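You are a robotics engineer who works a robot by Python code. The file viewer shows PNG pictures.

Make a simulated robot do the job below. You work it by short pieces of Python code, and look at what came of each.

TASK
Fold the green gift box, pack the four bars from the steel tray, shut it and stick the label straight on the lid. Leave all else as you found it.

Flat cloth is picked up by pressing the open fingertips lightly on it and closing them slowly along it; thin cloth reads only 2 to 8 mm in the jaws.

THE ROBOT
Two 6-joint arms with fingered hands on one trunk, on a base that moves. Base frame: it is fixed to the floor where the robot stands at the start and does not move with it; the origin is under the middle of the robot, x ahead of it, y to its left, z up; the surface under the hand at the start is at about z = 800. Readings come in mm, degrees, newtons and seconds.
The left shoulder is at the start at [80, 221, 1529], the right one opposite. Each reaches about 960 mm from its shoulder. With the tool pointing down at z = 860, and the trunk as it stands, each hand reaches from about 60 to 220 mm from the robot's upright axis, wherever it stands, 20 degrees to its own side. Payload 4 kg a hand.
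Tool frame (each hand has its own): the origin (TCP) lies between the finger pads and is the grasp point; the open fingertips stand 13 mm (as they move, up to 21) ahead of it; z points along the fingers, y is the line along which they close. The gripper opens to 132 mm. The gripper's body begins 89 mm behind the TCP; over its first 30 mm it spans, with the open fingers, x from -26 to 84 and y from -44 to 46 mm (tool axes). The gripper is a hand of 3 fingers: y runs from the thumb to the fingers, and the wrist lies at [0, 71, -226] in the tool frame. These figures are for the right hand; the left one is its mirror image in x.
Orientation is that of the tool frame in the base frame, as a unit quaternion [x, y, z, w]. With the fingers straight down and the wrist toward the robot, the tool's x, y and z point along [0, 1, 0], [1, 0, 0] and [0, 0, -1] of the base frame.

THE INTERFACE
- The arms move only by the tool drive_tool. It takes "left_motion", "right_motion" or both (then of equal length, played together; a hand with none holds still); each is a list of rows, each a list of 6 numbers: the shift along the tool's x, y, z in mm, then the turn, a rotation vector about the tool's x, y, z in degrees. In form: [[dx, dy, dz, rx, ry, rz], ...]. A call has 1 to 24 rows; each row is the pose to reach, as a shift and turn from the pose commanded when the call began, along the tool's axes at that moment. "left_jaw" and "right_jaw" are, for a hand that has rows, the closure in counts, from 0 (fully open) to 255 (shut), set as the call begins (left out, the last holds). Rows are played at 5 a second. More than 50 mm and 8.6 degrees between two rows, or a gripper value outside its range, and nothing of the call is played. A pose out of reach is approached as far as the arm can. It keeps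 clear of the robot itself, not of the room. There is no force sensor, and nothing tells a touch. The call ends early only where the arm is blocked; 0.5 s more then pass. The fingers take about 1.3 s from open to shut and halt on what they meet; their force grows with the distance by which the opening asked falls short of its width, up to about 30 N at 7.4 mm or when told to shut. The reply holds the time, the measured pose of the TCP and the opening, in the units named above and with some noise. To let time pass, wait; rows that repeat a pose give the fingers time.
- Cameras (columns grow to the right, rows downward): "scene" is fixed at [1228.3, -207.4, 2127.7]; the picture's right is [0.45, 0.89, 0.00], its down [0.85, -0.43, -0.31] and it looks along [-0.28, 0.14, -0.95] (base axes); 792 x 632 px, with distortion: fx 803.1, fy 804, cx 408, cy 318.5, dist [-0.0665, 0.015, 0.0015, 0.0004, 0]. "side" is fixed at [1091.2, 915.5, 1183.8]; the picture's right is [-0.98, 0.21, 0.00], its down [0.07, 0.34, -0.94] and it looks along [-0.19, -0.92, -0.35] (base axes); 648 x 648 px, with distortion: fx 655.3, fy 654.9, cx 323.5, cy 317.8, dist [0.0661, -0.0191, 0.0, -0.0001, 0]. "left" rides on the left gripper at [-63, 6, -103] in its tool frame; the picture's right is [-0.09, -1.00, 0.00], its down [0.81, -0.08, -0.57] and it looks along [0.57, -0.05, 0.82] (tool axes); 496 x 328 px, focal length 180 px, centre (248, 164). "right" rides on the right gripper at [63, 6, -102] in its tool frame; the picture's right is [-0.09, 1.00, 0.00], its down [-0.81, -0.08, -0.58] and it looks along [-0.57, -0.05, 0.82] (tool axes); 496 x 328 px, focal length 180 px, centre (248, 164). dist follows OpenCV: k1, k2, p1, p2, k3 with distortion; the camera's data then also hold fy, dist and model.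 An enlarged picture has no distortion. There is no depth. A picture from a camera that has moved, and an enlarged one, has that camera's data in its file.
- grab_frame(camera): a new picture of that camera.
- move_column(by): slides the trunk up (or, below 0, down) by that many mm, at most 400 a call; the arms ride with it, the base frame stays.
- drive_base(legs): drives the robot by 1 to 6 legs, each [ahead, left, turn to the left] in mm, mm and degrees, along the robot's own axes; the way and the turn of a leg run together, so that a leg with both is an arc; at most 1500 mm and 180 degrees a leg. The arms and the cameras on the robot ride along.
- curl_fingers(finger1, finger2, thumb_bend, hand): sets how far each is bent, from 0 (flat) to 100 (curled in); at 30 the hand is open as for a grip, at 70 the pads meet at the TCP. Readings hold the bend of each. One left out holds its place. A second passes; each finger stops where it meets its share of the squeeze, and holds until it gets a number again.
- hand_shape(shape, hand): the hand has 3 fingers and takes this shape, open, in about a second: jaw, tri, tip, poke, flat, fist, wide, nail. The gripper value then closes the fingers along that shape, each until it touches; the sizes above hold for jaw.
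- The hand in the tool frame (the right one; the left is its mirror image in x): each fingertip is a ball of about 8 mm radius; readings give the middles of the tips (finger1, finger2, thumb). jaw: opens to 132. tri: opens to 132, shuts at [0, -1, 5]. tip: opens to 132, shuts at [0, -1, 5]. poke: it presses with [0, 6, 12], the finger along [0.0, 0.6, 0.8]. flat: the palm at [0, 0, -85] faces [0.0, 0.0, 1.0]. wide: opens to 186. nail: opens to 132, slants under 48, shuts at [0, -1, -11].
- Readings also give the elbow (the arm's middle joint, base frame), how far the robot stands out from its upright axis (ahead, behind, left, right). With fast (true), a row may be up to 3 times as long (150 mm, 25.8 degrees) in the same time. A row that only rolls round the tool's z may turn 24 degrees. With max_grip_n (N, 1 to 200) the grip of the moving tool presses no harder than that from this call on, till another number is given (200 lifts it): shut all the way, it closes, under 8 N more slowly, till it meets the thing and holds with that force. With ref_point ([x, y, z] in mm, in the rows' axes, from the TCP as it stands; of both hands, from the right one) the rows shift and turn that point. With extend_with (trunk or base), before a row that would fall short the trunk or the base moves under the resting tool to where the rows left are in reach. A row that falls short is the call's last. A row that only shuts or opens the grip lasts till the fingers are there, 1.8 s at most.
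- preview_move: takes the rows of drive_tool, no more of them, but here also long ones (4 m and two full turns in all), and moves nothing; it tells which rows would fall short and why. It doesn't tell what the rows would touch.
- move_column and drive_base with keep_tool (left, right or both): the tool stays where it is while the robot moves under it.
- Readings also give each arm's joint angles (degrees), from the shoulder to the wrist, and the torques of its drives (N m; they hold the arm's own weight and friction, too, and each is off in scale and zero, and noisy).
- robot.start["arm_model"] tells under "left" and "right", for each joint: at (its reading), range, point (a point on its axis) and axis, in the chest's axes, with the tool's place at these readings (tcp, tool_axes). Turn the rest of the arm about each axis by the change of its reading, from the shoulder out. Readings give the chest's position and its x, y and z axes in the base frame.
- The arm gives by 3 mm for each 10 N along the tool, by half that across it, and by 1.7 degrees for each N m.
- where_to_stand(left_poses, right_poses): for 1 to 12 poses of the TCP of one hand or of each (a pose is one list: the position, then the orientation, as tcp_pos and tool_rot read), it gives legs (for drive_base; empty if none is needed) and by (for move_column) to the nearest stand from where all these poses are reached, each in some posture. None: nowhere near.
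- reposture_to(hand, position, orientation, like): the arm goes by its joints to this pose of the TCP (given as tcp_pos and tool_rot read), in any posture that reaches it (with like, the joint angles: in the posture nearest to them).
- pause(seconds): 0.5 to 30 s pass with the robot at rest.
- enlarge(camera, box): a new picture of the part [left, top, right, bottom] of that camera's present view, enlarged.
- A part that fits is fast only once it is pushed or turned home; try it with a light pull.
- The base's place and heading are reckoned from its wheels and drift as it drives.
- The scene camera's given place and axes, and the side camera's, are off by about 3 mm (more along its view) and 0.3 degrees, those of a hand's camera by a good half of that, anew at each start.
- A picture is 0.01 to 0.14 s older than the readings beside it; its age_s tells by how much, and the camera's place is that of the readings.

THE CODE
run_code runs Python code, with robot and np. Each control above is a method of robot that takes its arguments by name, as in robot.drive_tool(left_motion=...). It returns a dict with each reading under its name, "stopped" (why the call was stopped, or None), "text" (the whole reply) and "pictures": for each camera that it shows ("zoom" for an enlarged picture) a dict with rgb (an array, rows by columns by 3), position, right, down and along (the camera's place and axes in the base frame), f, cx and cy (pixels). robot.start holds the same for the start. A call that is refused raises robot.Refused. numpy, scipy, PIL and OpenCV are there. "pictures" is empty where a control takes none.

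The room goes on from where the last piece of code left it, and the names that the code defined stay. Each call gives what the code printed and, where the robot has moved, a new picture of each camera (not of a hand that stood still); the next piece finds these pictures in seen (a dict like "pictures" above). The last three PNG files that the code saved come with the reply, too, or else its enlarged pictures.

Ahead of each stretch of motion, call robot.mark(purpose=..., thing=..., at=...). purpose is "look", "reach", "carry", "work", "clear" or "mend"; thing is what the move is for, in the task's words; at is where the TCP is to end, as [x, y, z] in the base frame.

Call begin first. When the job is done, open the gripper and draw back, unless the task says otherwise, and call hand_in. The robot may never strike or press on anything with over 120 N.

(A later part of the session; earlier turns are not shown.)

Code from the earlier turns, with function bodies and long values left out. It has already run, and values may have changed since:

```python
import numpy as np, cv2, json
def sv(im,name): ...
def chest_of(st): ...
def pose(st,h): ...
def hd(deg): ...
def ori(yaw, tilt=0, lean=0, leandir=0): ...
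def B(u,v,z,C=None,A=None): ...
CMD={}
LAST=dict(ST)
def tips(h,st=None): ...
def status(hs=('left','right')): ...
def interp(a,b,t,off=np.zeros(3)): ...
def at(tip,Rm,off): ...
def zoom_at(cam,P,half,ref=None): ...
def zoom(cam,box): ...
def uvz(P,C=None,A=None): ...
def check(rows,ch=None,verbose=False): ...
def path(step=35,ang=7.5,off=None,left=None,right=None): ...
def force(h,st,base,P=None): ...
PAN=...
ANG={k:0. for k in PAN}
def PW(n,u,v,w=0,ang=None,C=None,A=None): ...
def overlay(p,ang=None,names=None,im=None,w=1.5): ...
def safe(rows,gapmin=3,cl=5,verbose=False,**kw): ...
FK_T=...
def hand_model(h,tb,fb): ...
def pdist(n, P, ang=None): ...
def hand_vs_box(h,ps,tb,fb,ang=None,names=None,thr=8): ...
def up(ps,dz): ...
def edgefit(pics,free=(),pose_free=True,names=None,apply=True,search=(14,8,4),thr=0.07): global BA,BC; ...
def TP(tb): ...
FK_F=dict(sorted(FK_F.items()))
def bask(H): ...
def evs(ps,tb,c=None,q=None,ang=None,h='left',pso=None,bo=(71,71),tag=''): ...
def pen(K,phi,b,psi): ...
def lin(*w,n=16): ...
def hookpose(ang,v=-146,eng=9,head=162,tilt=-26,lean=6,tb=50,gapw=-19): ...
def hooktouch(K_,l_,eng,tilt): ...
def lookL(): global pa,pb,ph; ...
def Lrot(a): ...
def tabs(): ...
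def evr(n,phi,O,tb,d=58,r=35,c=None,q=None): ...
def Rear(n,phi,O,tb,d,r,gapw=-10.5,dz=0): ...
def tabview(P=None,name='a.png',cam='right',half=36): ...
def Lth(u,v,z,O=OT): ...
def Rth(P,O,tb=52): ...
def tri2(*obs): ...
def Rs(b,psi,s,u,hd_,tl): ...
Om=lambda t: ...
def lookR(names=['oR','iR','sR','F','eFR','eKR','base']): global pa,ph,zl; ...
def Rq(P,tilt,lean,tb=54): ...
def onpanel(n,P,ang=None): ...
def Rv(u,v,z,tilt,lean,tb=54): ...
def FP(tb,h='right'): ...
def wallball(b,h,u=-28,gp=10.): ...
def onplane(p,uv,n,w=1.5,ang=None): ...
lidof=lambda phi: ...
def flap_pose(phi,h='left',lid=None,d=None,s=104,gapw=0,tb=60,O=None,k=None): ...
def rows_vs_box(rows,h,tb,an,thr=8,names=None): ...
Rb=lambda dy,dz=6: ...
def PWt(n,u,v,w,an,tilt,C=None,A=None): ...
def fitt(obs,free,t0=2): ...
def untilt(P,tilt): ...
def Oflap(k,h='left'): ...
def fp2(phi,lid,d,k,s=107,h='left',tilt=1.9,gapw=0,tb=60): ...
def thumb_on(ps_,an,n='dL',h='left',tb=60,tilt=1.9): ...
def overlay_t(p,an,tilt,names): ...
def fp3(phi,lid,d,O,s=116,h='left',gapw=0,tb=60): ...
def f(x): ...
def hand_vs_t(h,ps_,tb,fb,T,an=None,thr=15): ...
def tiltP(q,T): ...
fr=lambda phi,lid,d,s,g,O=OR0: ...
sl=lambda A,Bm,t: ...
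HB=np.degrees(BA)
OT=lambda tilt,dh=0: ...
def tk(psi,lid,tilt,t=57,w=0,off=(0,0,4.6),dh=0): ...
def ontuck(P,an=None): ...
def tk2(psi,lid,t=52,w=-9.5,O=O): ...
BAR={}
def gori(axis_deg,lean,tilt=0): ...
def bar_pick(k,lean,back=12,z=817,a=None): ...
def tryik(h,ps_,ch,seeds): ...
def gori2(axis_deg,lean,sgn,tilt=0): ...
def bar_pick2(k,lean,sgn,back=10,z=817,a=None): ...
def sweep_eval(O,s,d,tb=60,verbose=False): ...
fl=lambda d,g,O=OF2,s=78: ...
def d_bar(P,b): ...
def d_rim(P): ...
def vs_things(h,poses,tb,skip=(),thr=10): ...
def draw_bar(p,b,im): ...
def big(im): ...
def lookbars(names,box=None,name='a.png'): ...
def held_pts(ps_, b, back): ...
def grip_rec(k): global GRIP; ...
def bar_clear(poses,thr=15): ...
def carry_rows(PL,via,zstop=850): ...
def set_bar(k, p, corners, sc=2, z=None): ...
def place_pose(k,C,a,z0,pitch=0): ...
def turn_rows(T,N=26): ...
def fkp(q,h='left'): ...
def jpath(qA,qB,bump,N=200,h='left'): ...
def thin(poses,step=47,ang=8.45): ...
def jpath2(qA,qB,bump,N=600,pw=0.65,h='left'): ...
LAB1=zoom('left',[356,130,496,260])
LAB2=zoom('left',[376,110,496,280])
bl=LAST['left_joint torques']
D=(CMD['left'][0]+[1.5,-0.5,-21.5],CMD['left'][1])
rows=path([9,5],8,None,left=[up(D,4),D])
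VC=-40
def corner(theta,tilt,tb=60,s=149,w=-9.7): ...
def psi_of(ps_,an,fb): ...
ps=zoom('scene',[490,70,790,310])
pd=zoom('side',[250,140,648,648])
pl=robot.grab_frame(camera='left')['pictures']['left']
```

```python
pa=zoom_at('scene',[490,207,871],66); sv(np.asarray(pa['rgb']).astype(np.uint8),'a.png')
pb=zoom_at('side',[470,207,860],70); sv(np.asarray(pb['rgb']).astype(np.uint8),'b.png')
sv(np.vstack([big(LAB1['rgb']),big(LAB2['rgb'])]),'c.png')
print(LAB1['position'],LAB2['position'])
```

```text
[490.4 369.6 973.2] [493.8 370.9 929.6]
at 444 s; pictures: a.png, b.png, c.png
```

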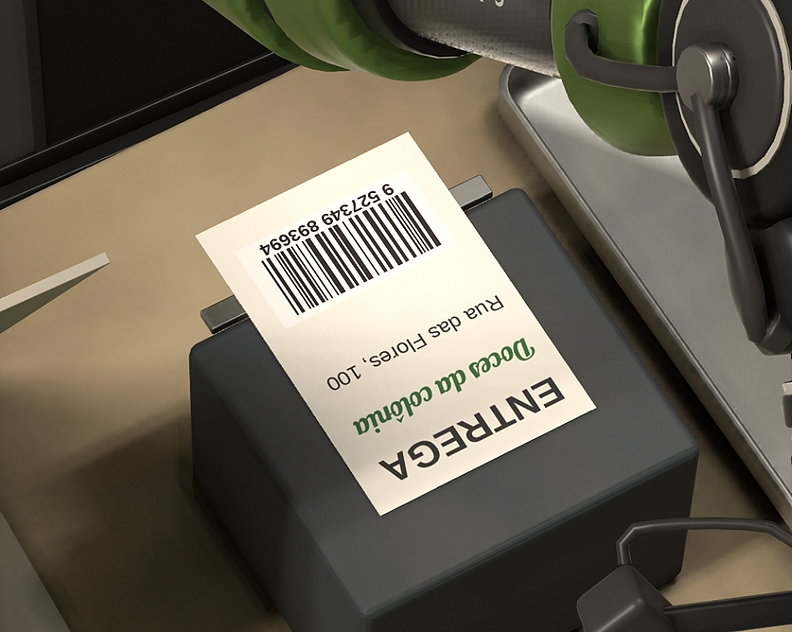

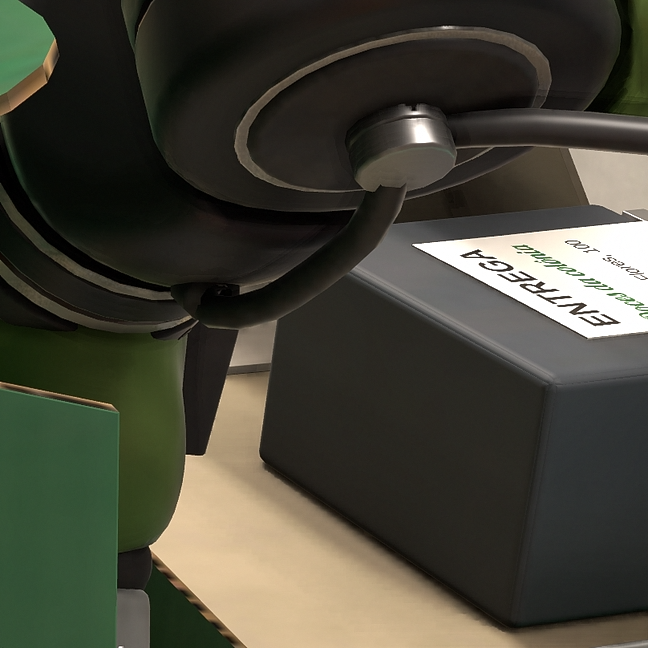

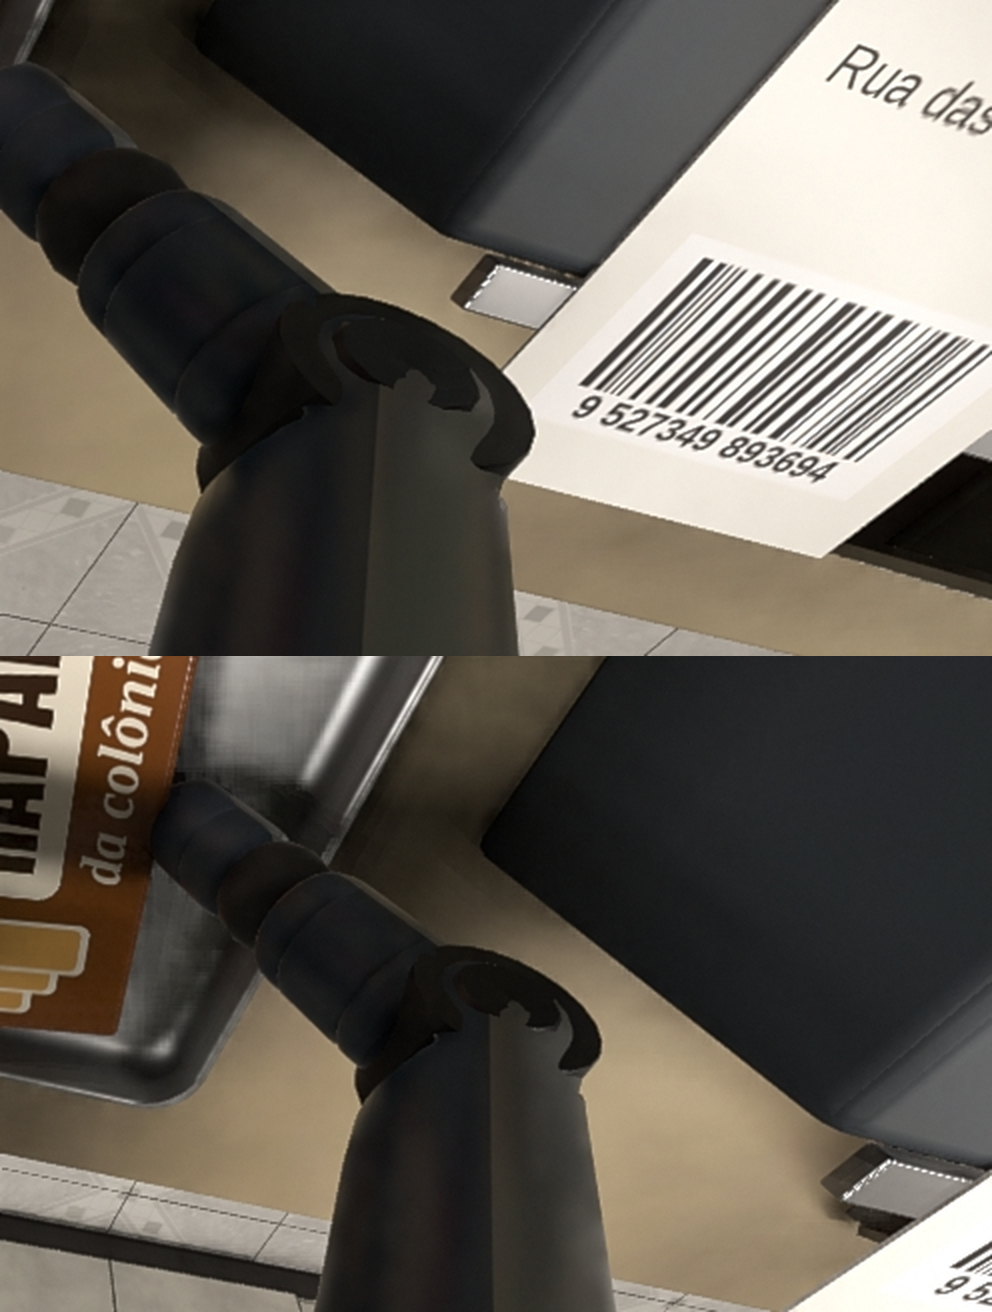

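```python
BAR['brown'].update(c=B(1,-43,826),a=-4.8,z0=817.5)
LABS=pa
c=chest_of(LAST)
def backstop(v=35,gap=1.0,lean=42,tb=30):
    O=ori(90+HB+3.0,0,lean,HB+3.0)
    T=np.array([TP(tb),FP(tb,'left'),FP(tb,'left')*[-1,1,1]])@O.T
    p=B(-97,v,866)-O@np.array([0,0,4.5])
    d=pdist('F',p+T)[0]-8.3
    p=p+hd(HB)*(d.min()-gap)
    return (p,O)
BS=backstop(); T=np.array([TP(30),FP(30,'left'),FP(30,'left')*[-1,1,1]])@BS[1].T+BS[0]
print(uvz(T).round(1),(pdist('F',T)[0]-8.3).round(1))
qb=evs(BS,30,ang=ANG,tag='backstop'); print(vs_things('left',[BS],30))
qR=np.array(LAST['right_joint angles'],float)
for th,tilt,tb in ((-8,-12,42),(-8,-15,42),(5,-15,42),(20,-18,42),(35,-22,42),(45,-26,42),(45,-30,55),(50,-38,62),(60,-46,62),(64,-50,62),(68,-50,62)):
    ps_,an=corner(th,tilt,tb); psi=psi_of(ps_,an,tb); an2={**an,'tuck':max(psi if tb>50 else 77,77)}
    tip=uvz(PW('tuck',392,VC,0,an2))
    qR=evs(ps_,tb,q=qR,ang=an2,h='right',pso=BS,bo=(30,30),tag=f'{th} {tilt} {tb} psi {psi} tip {tip[[0,2]].round()}')
    print('      L vs box',hand_vs_box('left',BS,30,30,an2,thr=15))
```

```text
[[ -98.7  -39.9  866.4]
 [ -96.9  109.4  873.7]
 [-114.7  108.4  857.6]] [ 3.3  1.  19.9]
backstop e0.0 [ -2  13 100  42 -76  78] [ 580  562 1038] [364, 196, 59, 43] gap 193 190 {'thumb/F': 3, 'fing/F': 1}
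{}
-8 -12 42 psi 60 tip [  39. 1064.] e0.0 [ -23   65   41  -25  -60 -149] [ 770  408 1226] [180, 239, 237, 277] gap 131 117 {'thumb/lid': -4, 'thumb/tuck': -2}
      L vs box {'thumb/F': 3, 'fing/F': 1, 'fing/eFL': 9, 'fing/oL': 14, 'fing/sL': 14, 'fing/iL': 13}
-8 -15 42 psi 60 tip [  39. 1064.] e0.0 [ -23   62   46  -27  -59 -148] [ 760  409 1216] [175, 220, 232, 274] gap 127 116 {'thumb/lid': -4, 'thumb/tuck': -3}
      L vs box {'thumb/F': 3, 'fing/F': 1, 'fing/eFL': 9, 'fing/oL': 14, 'fing/sL': 14, 'fing/iL': 13}
5 -15 42 psi 60 tip [  -1. 1049.] e0.0 [ -25   55   60  -26  -66 -150] [ 727  412 1220] [174, 182, 229, 266] gap 103 88 {'thumb/lid': -2, 'thumb/tuck': 0}
      L vs box {'thumb/F': 3, 'fing/F': 1, 'fing/eFL': 9, 'fing/oL': 14, 'fing/sL': 14, 'fing/iL': 13}
20 -18 42 psi 60 tip [ -42. 1022.] e0.0 [ -27   47   73  -29  -69 -151] [ 679  416 1204] [176, 137, 183, 244] gap 72 59 {'thumb/lid': 0, 'thumb/tuck': 2}
      L vs box {'thumb/F': 3, 'fing/F': 1, 'fing/eFL': 9, 'fing/oL': 14, 'fing/sL': 14, 'fing/iL': 13}
35 -22 42 psi 60 tip [-75. 984.] e0.0 [ -30   39   83  -33  -68 -149] [ 631  420 1174] [180, 104, 143, 220] gap 46 40 {'thumb/lid': 0, 'thumb/tuck': 4}
      L vs box {'thumb/F': 3, 'fing/F': 1, 'fing/eFL': 9, 'fing/oL': 14, 'fing/sL': 14, 'fing/iL': 13}
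45 -26 42 psi 60 tip [-90. 955.] e0.0 [ -31   33   88  -37  -65 -146] [ 599  423 1144] [183, 94, 118, 203] gap 33 23 {'thumb/lid': 0, 'thumb/tuck': 5}
      L vs box {'thumb/F': 3, 'fing/F': 1, 'fing/eFL': 9, 'fing/oL': 14, 'fing/sL': 14, 'fing/iL': 13}
45 -30 55 psi 96.0 tip [-75. 937.] e0.0 [ -31   34   86  -39  -61 -144] [ 608  422 1139] [181, 94, 121, 208] gap 40 39 {'thumb/lid': 0, 'thumb/tuck': 5, 'fing/tuck': 1}
      L vs box {'thumb/F': 3, 'fing/F': 1, 'fing/eFL': 9, 'fing/oL': 14, 'fing/sL': 14, 'fing/iL': 13}
50 -38 62 psi 114.0 tip [-59. 914.] e0.0 [ -32   30   87  -48  -53 -138] [ 590  423 1107] [183, 92, 106, 200] gap 26 39 {'thumb/lid': 0, 'thumb/tuck': 5, 'fing/tuck': 0}
      L vs box {'thumb/F': 3, 'fing/F': 1, 'fing/eFL': 9, 'fing/oL': 14, 'fing/sL': 14, 'fing/iL': 13}
60 -46 62 psi 112.0 tip [-65. 889.] e0.0 [ -34   24   88  -61  -46 -126] [ 559  426 1056] [189, 90, 93, 182] gap 19 19 {'thumb/lid': 0, 'thumb/tuck': 5, 'fing/tuck': 0}
      L vs box {'thumb/F': 3, 'fing/F': 1, 'fing/eFL': 9, 'fing/oL': 14, 'fing/sL': 14, 'fing/iL': 13}
64 -50 62 psi 112.0 tip [-65. 878.] e0.0 [ -35   21   87  -69  -43 -118] [ 547  427 1031] [191, 84, 91, 170] gap 5 6 {'thumb/lid': 0, 'thumb/tuck': 5, 'fing/tuck': 0}
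      L vs box {'thumb/F': 3, 'fing/F': 1, 'fing/eFL': 9, 'fing/oL': 14, 'fing/sL': 14, 'fing/iL': 13}
68 -50 62 psi 107.0 tip [-71. 868.] e0.0 [ -35   20   87  -70  -43 -116] [ 543  427 1022] [192, 82, 86, 164] gap 0 -4 {'thumb/lid': 0, 'thumb/tuck': 5, 'fing/tuck': 0}
      L vs box {'thumb/F': 3, 'fing/F': 1, 'fing/eFL': 9, 'fing/oL': 14, 'fing/sL': 14, 'fing/iL': 13}
at 444 s; pictures: none, as the robot has not moved
```

```python
OL0=CMD['left'][1]; LO=np.array([4,-0.5,-3.])
L1=(CMD['left'][0],OL0); L2=(B(-12,-41,862),OL0); L3=(B(-30,-38,912),sl(OL0,BS[1],0.12))
rowsL=[L1,L1]+path(28,7,left=[L2,L3])['left']
print(len(rowsL),rows_vs_box({'left':rowsL},'left',53,ANG,thr=10))
L4=(B(-112,8,922),sl(OL0,BS[1],0.62)); L5=(BS[0]-hd(HB)*16+[0,0,16],BS[1]); L6=(BS[0]+LO-hd(HB)*4,BS[1])
RC,an0=corner(-8,-14,42,s=147,w=-19)
R1=(np.array([800,235,1030.]),sl(CMD['right'][1],RC[1],.4)); R2=(RC[0]+hd(HB+90)*-105+[0,0,42],sl(CMD['right'][1],RC[1],.85)); R3=(RC[0]+hd(HB+90)*-35+[0,0,26],RC[1])
n=len(rowsL); rowsR=[CMD['right']]*2+[interp(CMD['right'],R1,(k+1)/(n-2),np.zeros(3)) for k in range(n-2)]
rowsA={'left':rowsL,'right':rowsR}; W=check(rowsA)
keep=dict(CMD); CMD['left']=rowsL[-1]; CMD['right']=rowsR[-1]
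rowsB=path([42,35,22],7.5,left=[L4,L5,L6],right=[R2,R3,RC]); CMD.update(keep)
print(len(rowsB['left']),'L',rows_vs_box(rowsB,'left',30,ANG,thr=12),rows_vs_box(rowsB,'left',45,ANG,thr=12),'R',rows_vs_box(rowsB,'right',42,ANG,thr=15))
W=check({h:rowsA[h]+rowsB[h] for h in rowsA})
```

```text
6 {'thumb/sR': 8, 'thumb/iR': 7}
rows 6 {'err': 0, 'gap': 89, 'dq': 12, 'stand': 108, 'disp': 76, 'table': 60, 'basket': 143}
8 L {'thumb/F': 3, 'fing/F': 1, 'fing/eFL': 9} {'thumb/F': 4, 'fing/F': 0} R {'thumb/lid': 4, 'thumb/tuck': 4, 'fing/dR': 12}
rows 14 {'err': 0, 'gap': 89, 'dq': 15, 'stand': 108, 'disp': 76, 'table': 56, 'basket': 39}
at 444 s; pictures: none, as the robot has not moved
```

```python
robot.mark(purpose='clear',thing='brown bar',at=rowsL[-1][0].round().tolist())
r=safe(rowsA,left_jaw=143,right_jaw=75)
status()
pl=r['pictures']['left']; sv(big(pl['rgb']),'c.png')
ps=zoom('scene',[490,70,790,310]); sv(overlay(ps),'a.png')
pd=zoom('side',[250,140,648,648]); sv(overlay(pd,names=['lid','tuck','dL','F']),'b.png')
```

```text
rows 6 {'err': 0, 'gap': 89, 'dq': 12, 'stand': 108, 'disp': 76, 'table': 60, 'basket': 143}
l tcp [795.  408.3 917. ] off [-3.9  0.2  5. ] [-0.  -0.1 -0. ] w 57.3 q [ -9  45  66  39 -93  99] {'stand': 331, 'disp': 236, 'table': 143, 'basket': 137}
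   tips [[809.6, 445.1, 914.6], [786.2, 445.5, 909.9], [792.8, 371.8, 913.2]] bend [53.0, 52.0, 53.0] tq [-0.06, 14.23, -4.26, 5.02, 0.67, 0.41, -0.21]
r tcp [ 799.3  238.1 1028.9] off [-0.7  3.1 -1.1] [-0.1  0.1  0.1] w 94.0 q [ -13   40   92  -20  -78 -162] {'stand': 112, 'disp': 101, 'table': 147, 'basket': 376}
   tips [[748.4, 235.5, 1008.8], [750.9, 259.4, 1008.7], [852.6, 227.9, 1040.9]] bend [42.0, 42.0, 41.0] tq [0.31, 28.17, 1.61, 4.0, -0.42, 1.13, 0.04]
chest [54.3, 355.1, 1295.8] t 446.3 gap 86
Traceback (most recent call last):
  File "code294", line 4, in <module>
    pl=r['pictures']['left']; sv(big(pl['rgb']),'c.png')
       ~~~~~~~~~~~~~^^^^^^^^
KeyError: 'left'
at 446 s; pictures: scene, right, left, side
```

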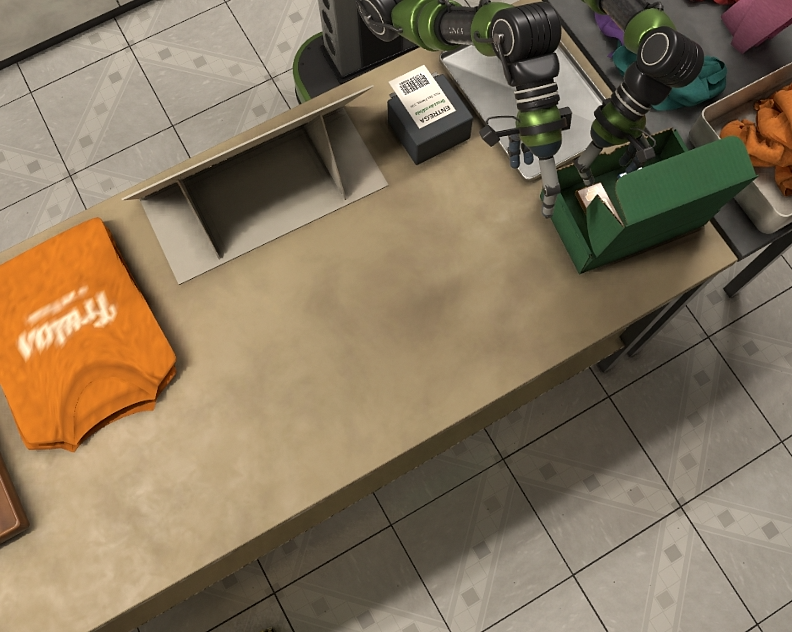

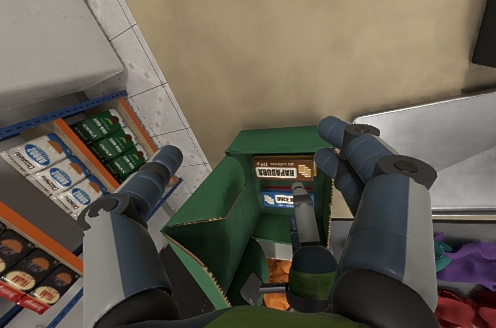

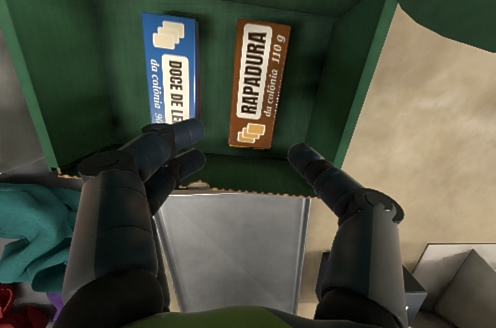

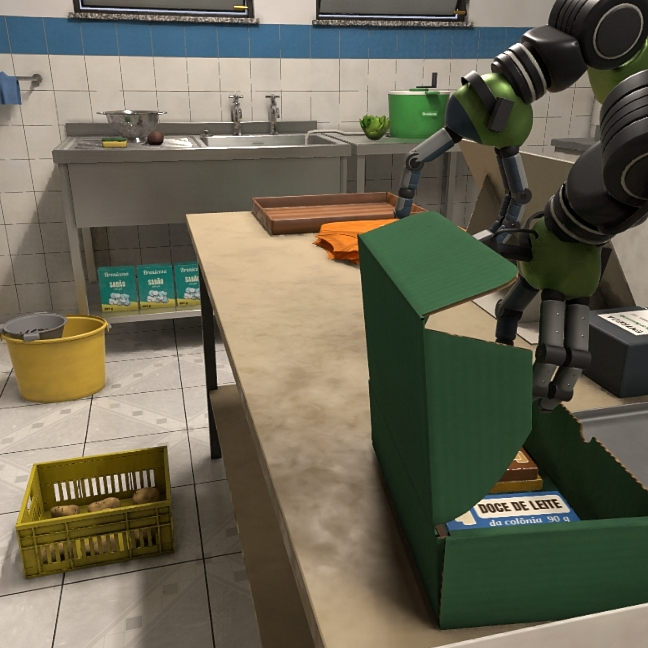

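```python
ps=zoom('scene',[490,70,790,310]); pd=zoom('side',[250,140,648,648]); pr=zoom('right',[140,110,350,328])
edgefit([ps,pd],free=('lid','tuck','dR'),pose_free=False,names=['lid','tuck','dR'],apply=False)
sv(overlay(ps),'a.png'); sv(overlay(pd,names=['lid','tuck','dL','F','oL']),'b.png'); sv(big(overlay(pr,names=['lid','tuck','dL','dR','F','oR','sR'])),'c.png')
```

```text
{'lid': np.float64(-5.6), 'tuck': np.float64(76.3), 'dR': np.float64(88.1)} [] med 1.05 {'lid': 43, 'tuck': 81, 'dR': 38}
at 446 s; pictures: a.png, b.png, c.png
```

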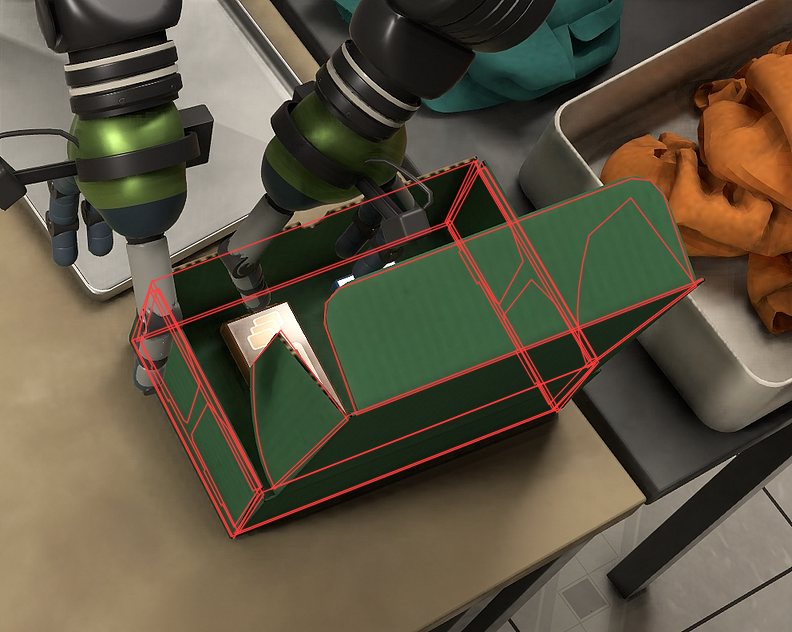

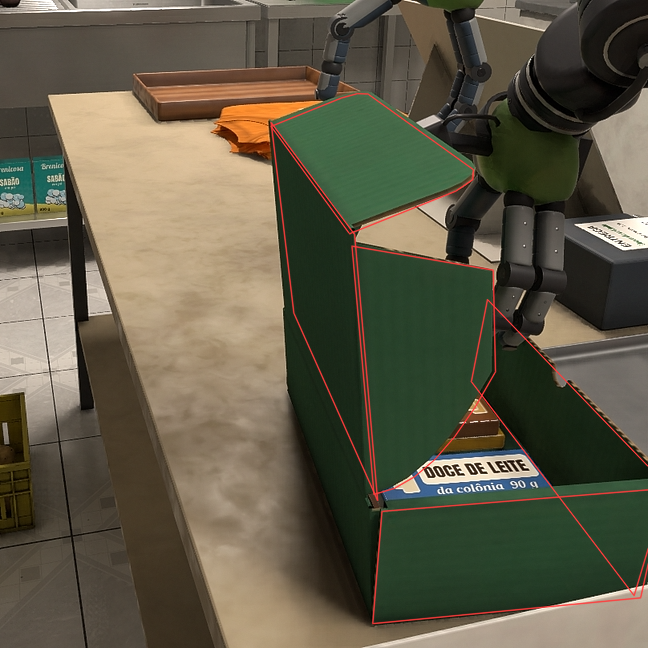

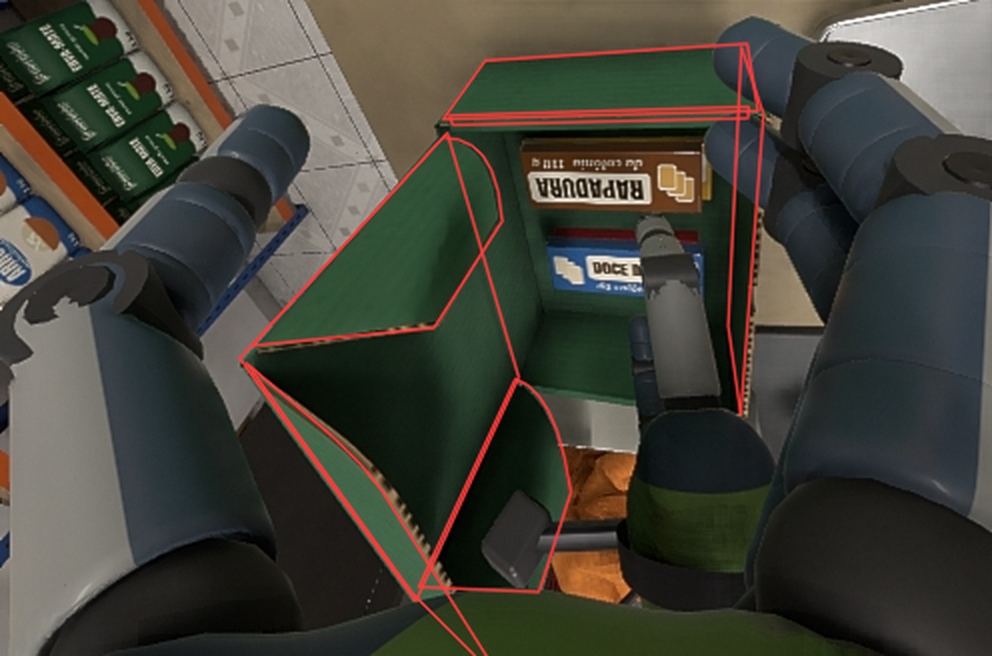

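```python
robot.mark(purpose='reach',thing='gift box lid',at=RC[0].round().tolist())
r=safe(rowsB,left_jaw=0)
status()
print('L gaps',(pdist('F',tips('left'))[0]-8.3).round(1),uvz(tips('left')).round(1).tolist())
T=tips('right'); print('R thumb on lid',onpanel('lid',T[2])[:,[0,2]]-[160,0], hand_vs_box('right',pose(LAST,'right'),42,42,ANG,thr=15))
ps=zoom('scene',[490,70,790,310]); pd=zoom('side',[250,140,648,648])
sv(overlay(ps),'a.png'); sv(overlay(pd,names=['lid','tuck','dL','F','oL']),'b.png')
pl=robot.grab_frame(camera='left')['pictures']['left']; pr=robot.grab_frame(camera='right')['pictures']['right']
sv(np.vstack([big(pl['rgb']),big(pr['rgb'])]),'c.png')
```

```text
rows 8 {'err': 0, 'gap': 100, 'dq': 12, 'stand': 112, 'disp': 127, 'table': 56, 'basket': 39}
l tcp [725.4 486.8 868.5] off [-4.6 -0.1  2.2] [-0.1 -0.1 -0.1] w 130.9 q [ -2  12 102  42 -76  78] {'stand': 365, 'disp': 195, 'table': 57, 'basket': 42}
   tips [[739.7, 560.6, 872.5], [722.1, 561.1, 856.3], [725.9, 411.4, 866.4]] bend [30.0, 30.0, 28.0] tq [-0.55, 7.95, -3.64, 4.71, 0.58, 0.92, -0.26]
r tcp [ 894.7  399.2 1012.3] off [-1.5  1.2 -1.5] [-0.2  0.1  0.3] w 94.0 q [ -23   64   42  -27  -58 -148] {'stand': 179, 'disp': 231, 'table': 228, 'basket': 270}
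   tips [[843.6, 391.1, 994.3], [843.5, 415.1, 994.3], [949.3, 394.8, 1022.0]] bend [42.0, 42.0, 41.0] tq [0.29, 35.77, 1.68, 4.62, -0.53, 0.89, 0.04]
chest [55.7, 357.1, 1294.5] t 449.1 gap 135
L gaps [ 5.9 24.6  7.6] [[-101.7, 108.9, 872.5], [-119.3, 108.0, 856.3], [-103.0, -40.8, 866.4]]
R thumb on lid [[145.9 -17.1]] {'thumb/lid': 2, 'thumb/tuck': 2}
at 449 s; pictures: scene, right, left, side, a.png, b.png, c.png
```

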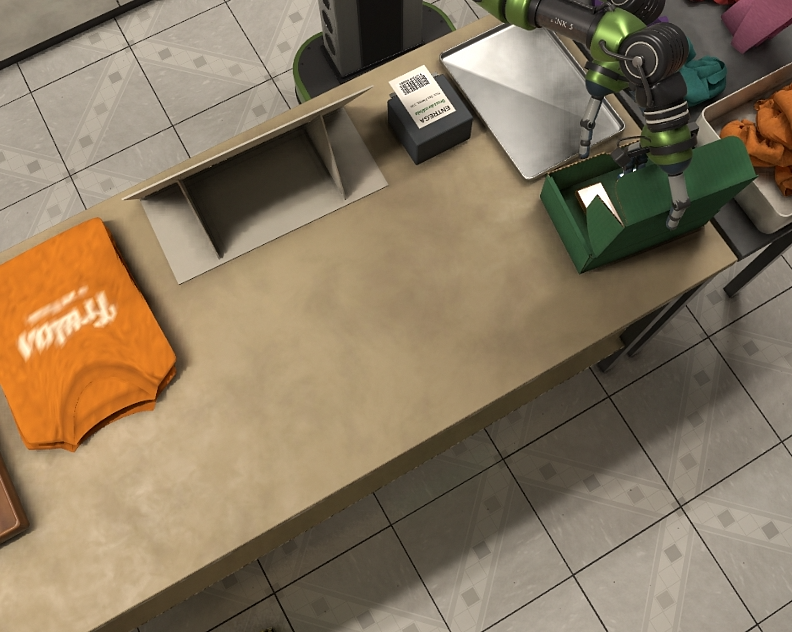

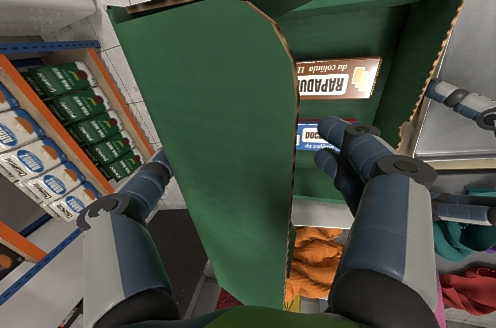

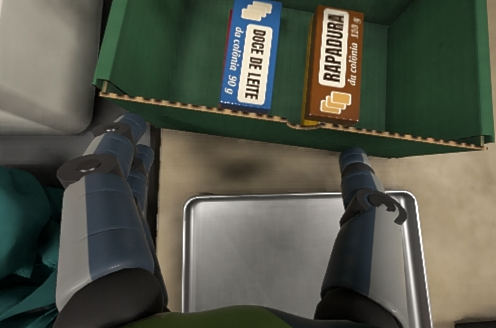

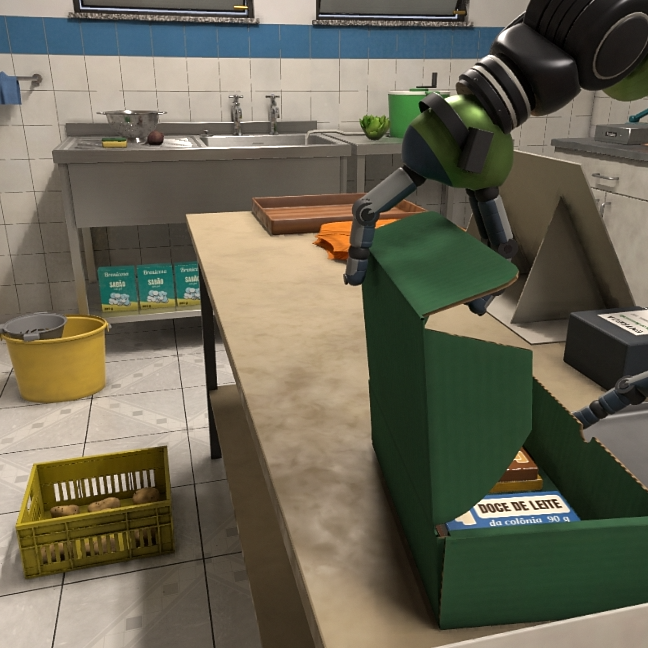

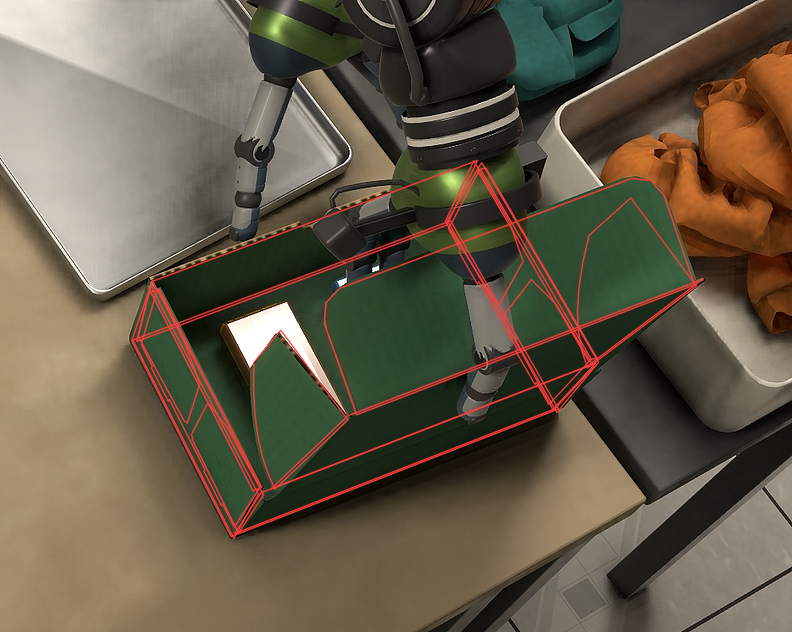

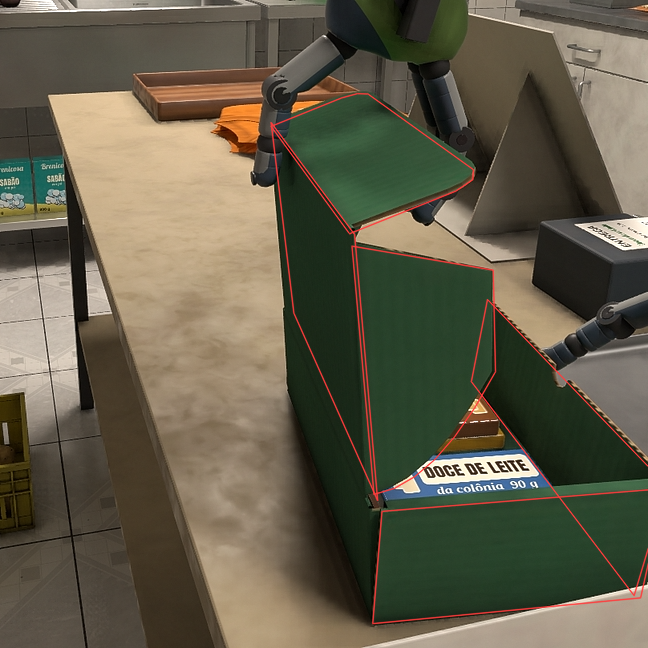

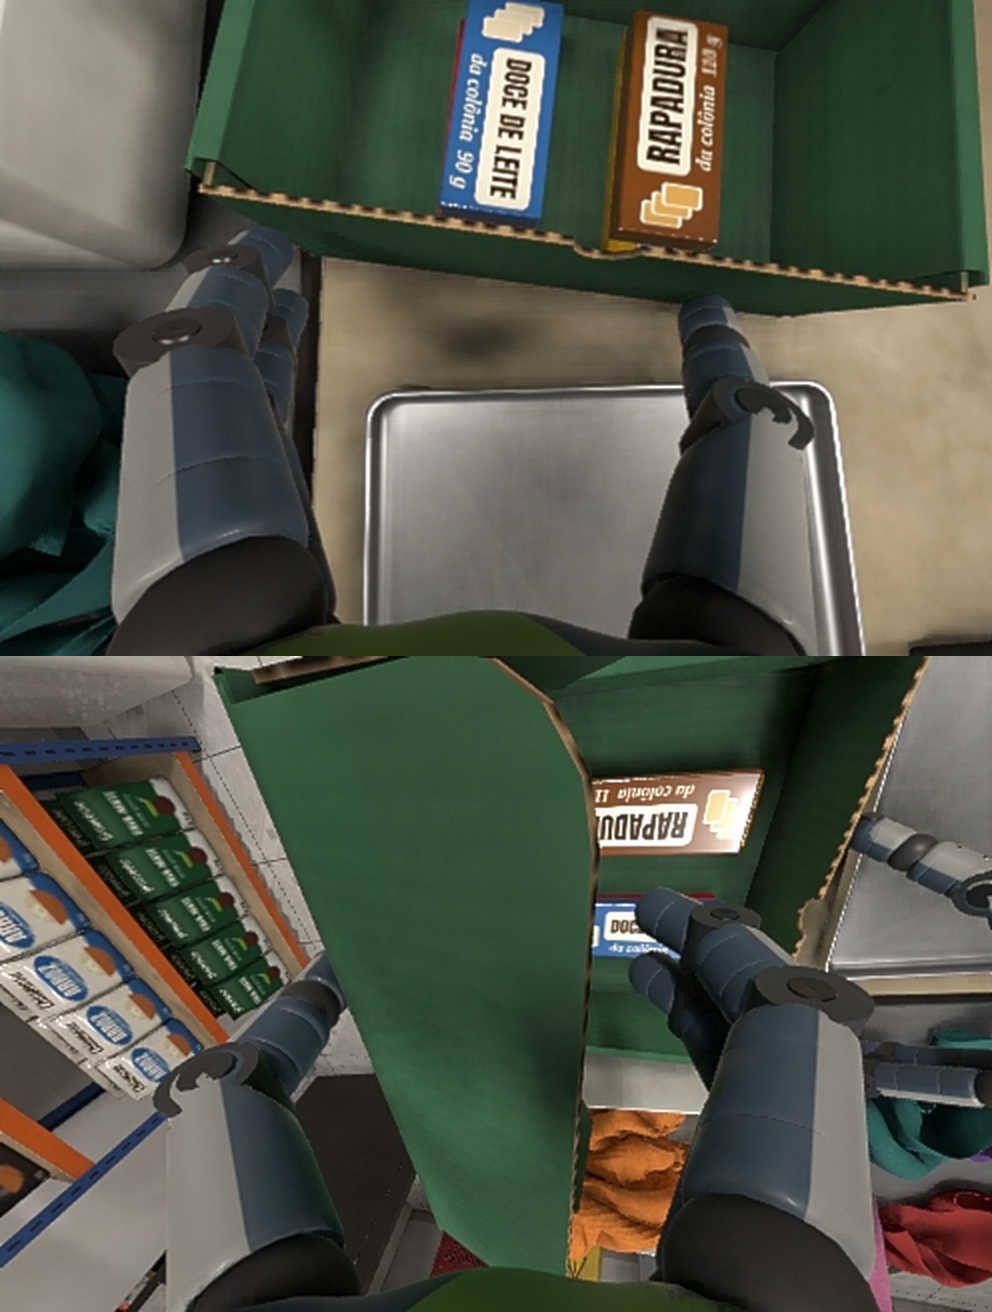

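```python
RO=np.array([1.5,-1.5,1.5])
Lb=(CMD['left'][0]+hd(HB)*4.5,CMD['left'][1])
def cpose(th,tilt,tb,s=147,w=-9.7):
    p,an=corner(th,tilt,tb,s=s,w=w); return (p[0]+RO,p[1])
seq=[(-8,-14,-13),(-3,-14,-12),(3,-14,-11),(10,-15,-10.5),(17,-16,-10),(24,-18,-9.7)]
rowsR=[cpose(th,ti,41.5,w=w) for th,ti,w in seq]
robot.mark(purpose='work',thing='gift box lid',at=rowsR[-1][0].round().tolist())
br=list(LAST['right_joint torques']); bl=list(LAST['left_joint torques'])
r=safe({'left':[Lb]*len(rowsR),'right':rowsR})
status(); print(force('right',LAST,br)[0])
ANG['lid']=26
ps=zoom('scene',[490,70,790,310]); pd=zoom('side',[250,140,648,648])
sv(overlay(ps),'a.png'); sv(overlay(pd,names=['lid','tuck','dL','F','oL']),'b.png')
pl=robot.grab_frame(camera='left')['pictures']['left']; pr=robot.grab_frame(camera='right')['pictures']['right']
sv(np.vstack([big(pl['rgb']),big(pr['rgb'])]),'c.png')
```

```text
rows 6 {'err': 0, 'gap': 66, 'dq': 7, 'stand': 173, 'disp': 127, 'table': 56, 'basket': 40}
l tcp [730.2 487.4 871. ] off [-4.3  0.9  4.7] [-0.1 -0.1 -0.2] w 130.9 q [ -2  13 101  42 -76  78] {'stand': 366, 'disp': 197, 'table': 58, 'basket': 41}
   tips [[744.7, 561.1, 875.0], [727.1, 561.7, 858.9], [730.6, 412.0, 868.8]] bend [30.0, 30.0, 28.0] tq [0.17, 8.18, -4.16, 5.93, 0.84, 1.03, -0.39]
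r tcp [ 804.8  407.1 1007.7] off [-3.   3.1  1.2] [-0.  -0.   0.4] w 93.9 q [ -28   45   76  -29  -70 -151] {'stand': 177, 'disp': 126, 'table': 172, 'basket': 236}
   tips [[755.1, 398.8, 986.1], [755.0, 422.8, 986.0], [860.2, 402.4, 1021.4]] bend [42.0, 42.0, 42.0] tq [-0.69, 30.38, 1.6, 4.23, -0.38, 0.27, 0.08]
chest [55.4, 357.2, 1294.5] t 450.8 gap 65
[-1.6 -0.3 -2.3]
at 451 s; pictures: scene, right, left, side, a.png, b.png, c.png
```

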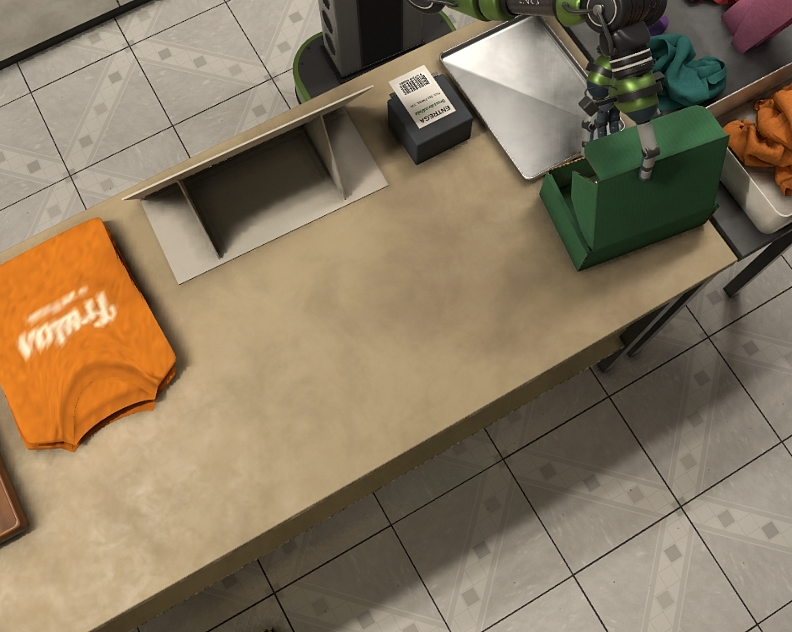

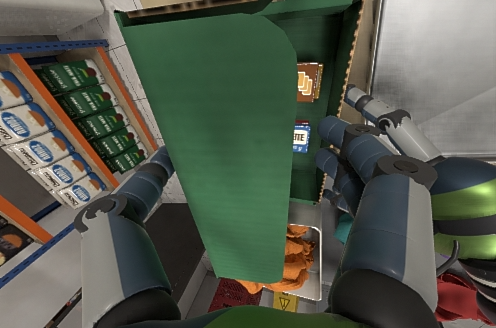

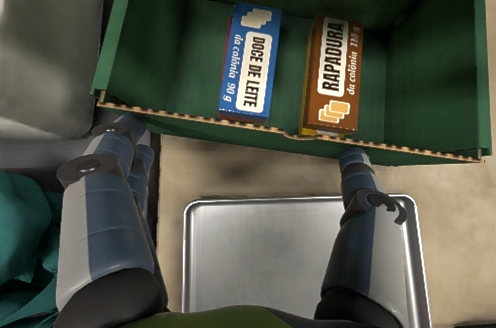

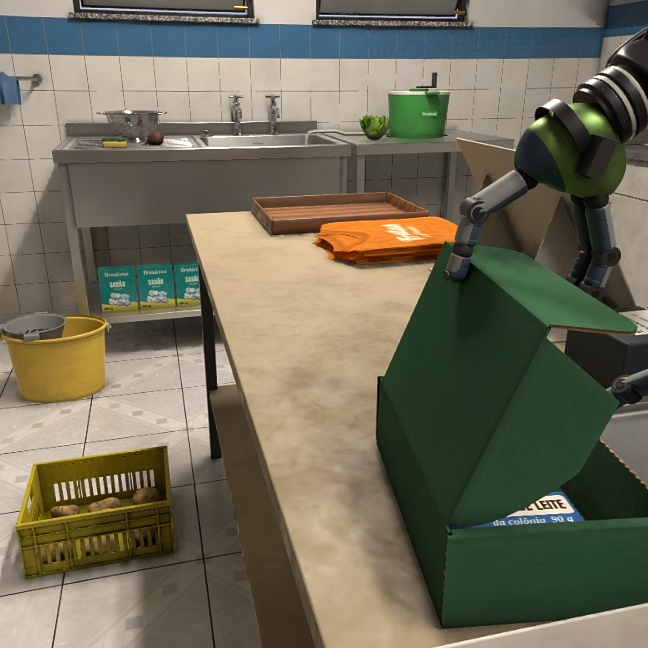

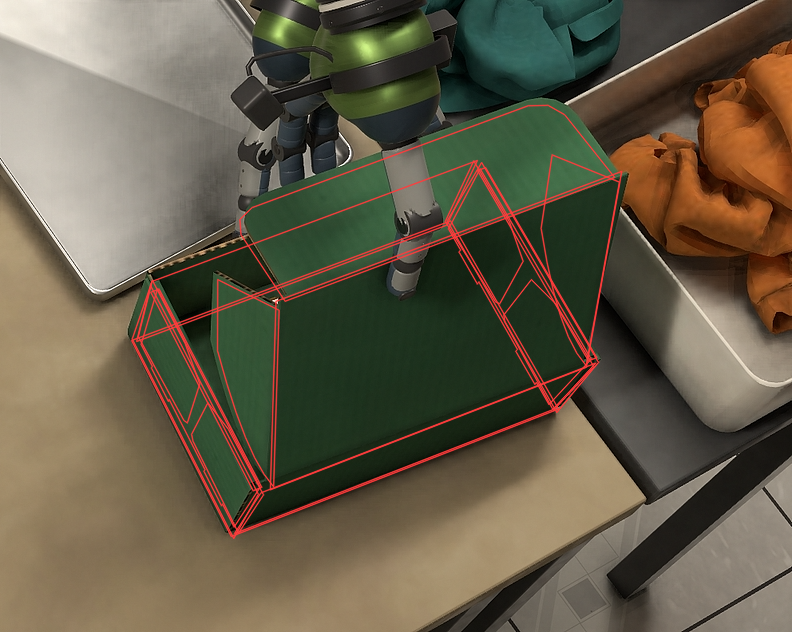

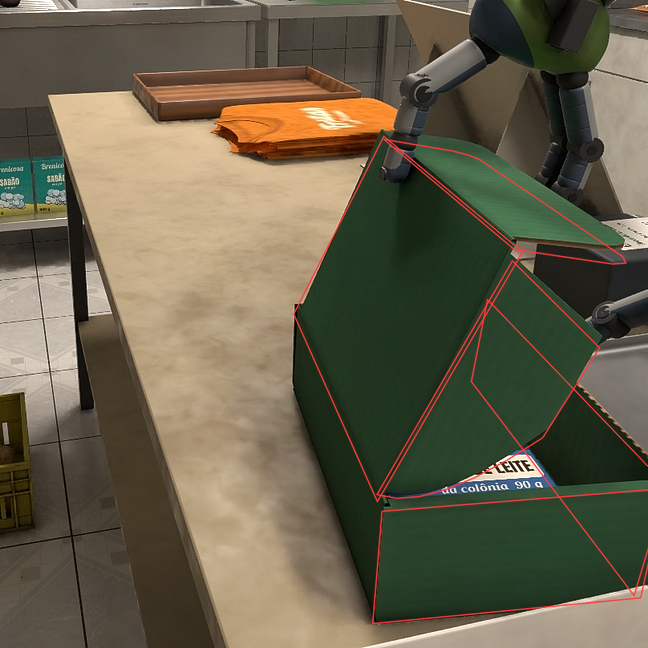

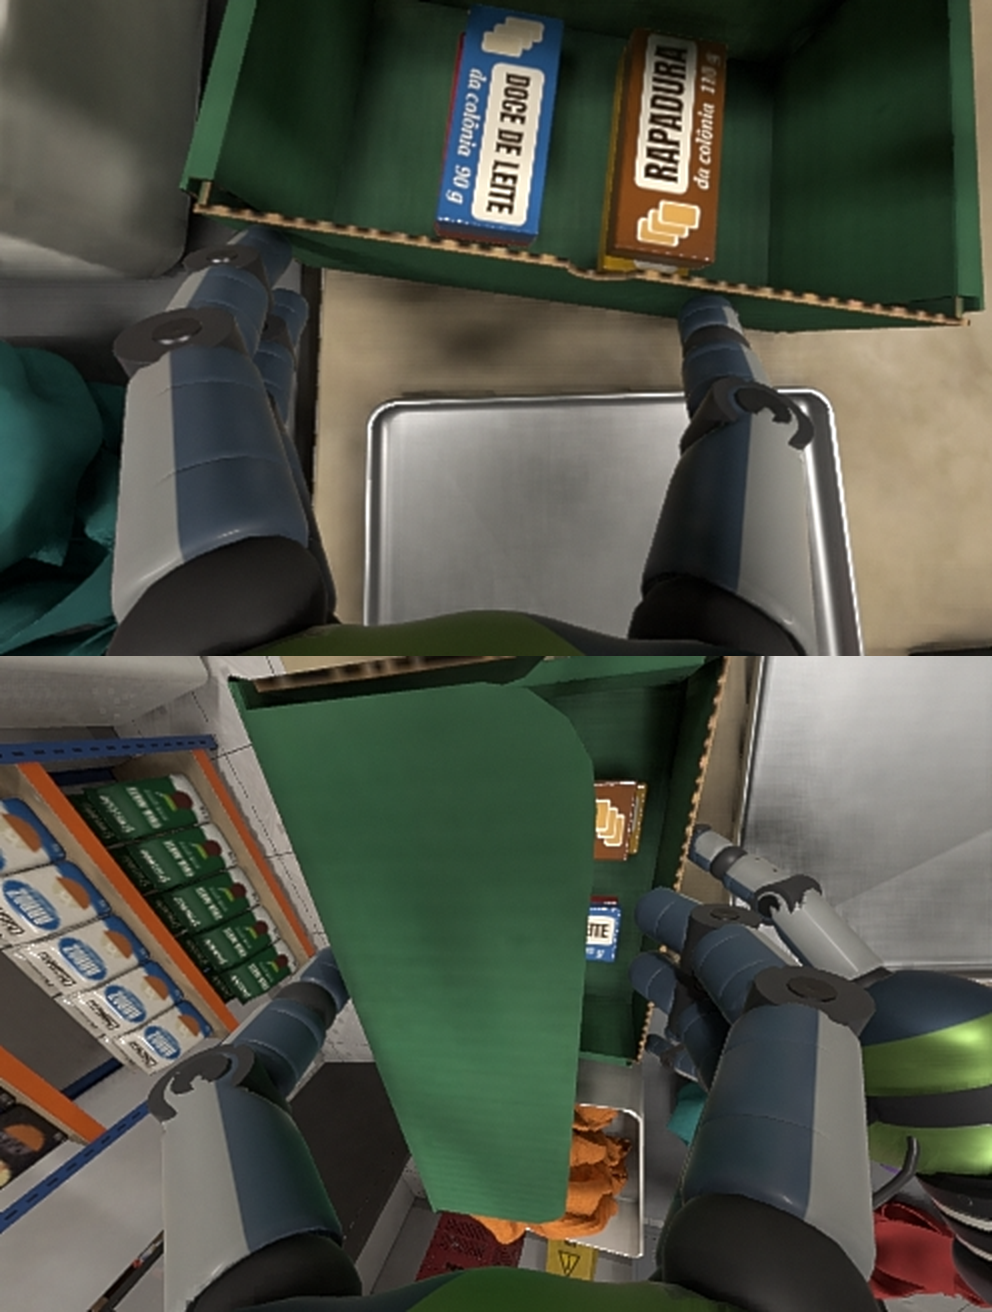

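```python
edgefit([ps,pd],free=('lid','tuck','K'),pose_free=True,names=['lid','tuck','K','oR','F','oL'],apply=False)
z1=zoom_at('scene',B(55,-120,890),66); z2=zoom_at('side',B(45,120,890),60); z3=zoom_at('scene',B(55,120,890),66)
sv(np.asarray(z1['rgb']).astype(np.uint8),'a.png'); sv(np.asarray(z2['rgb']).astype(np.uint8),'b.png')
```

```text
{'lid': np.float64(22.1), 'tuck': np.float64(75.1), 'K': np.float64(89.5)} [-3.7  0.6 -0.7] med 0.42 {'lid': 50, 'tuck': 77, 'K': 109, 'oR': 55, 'F': 33, 'oL': 38}
at 451 s; pictures: a.png, b.png
```

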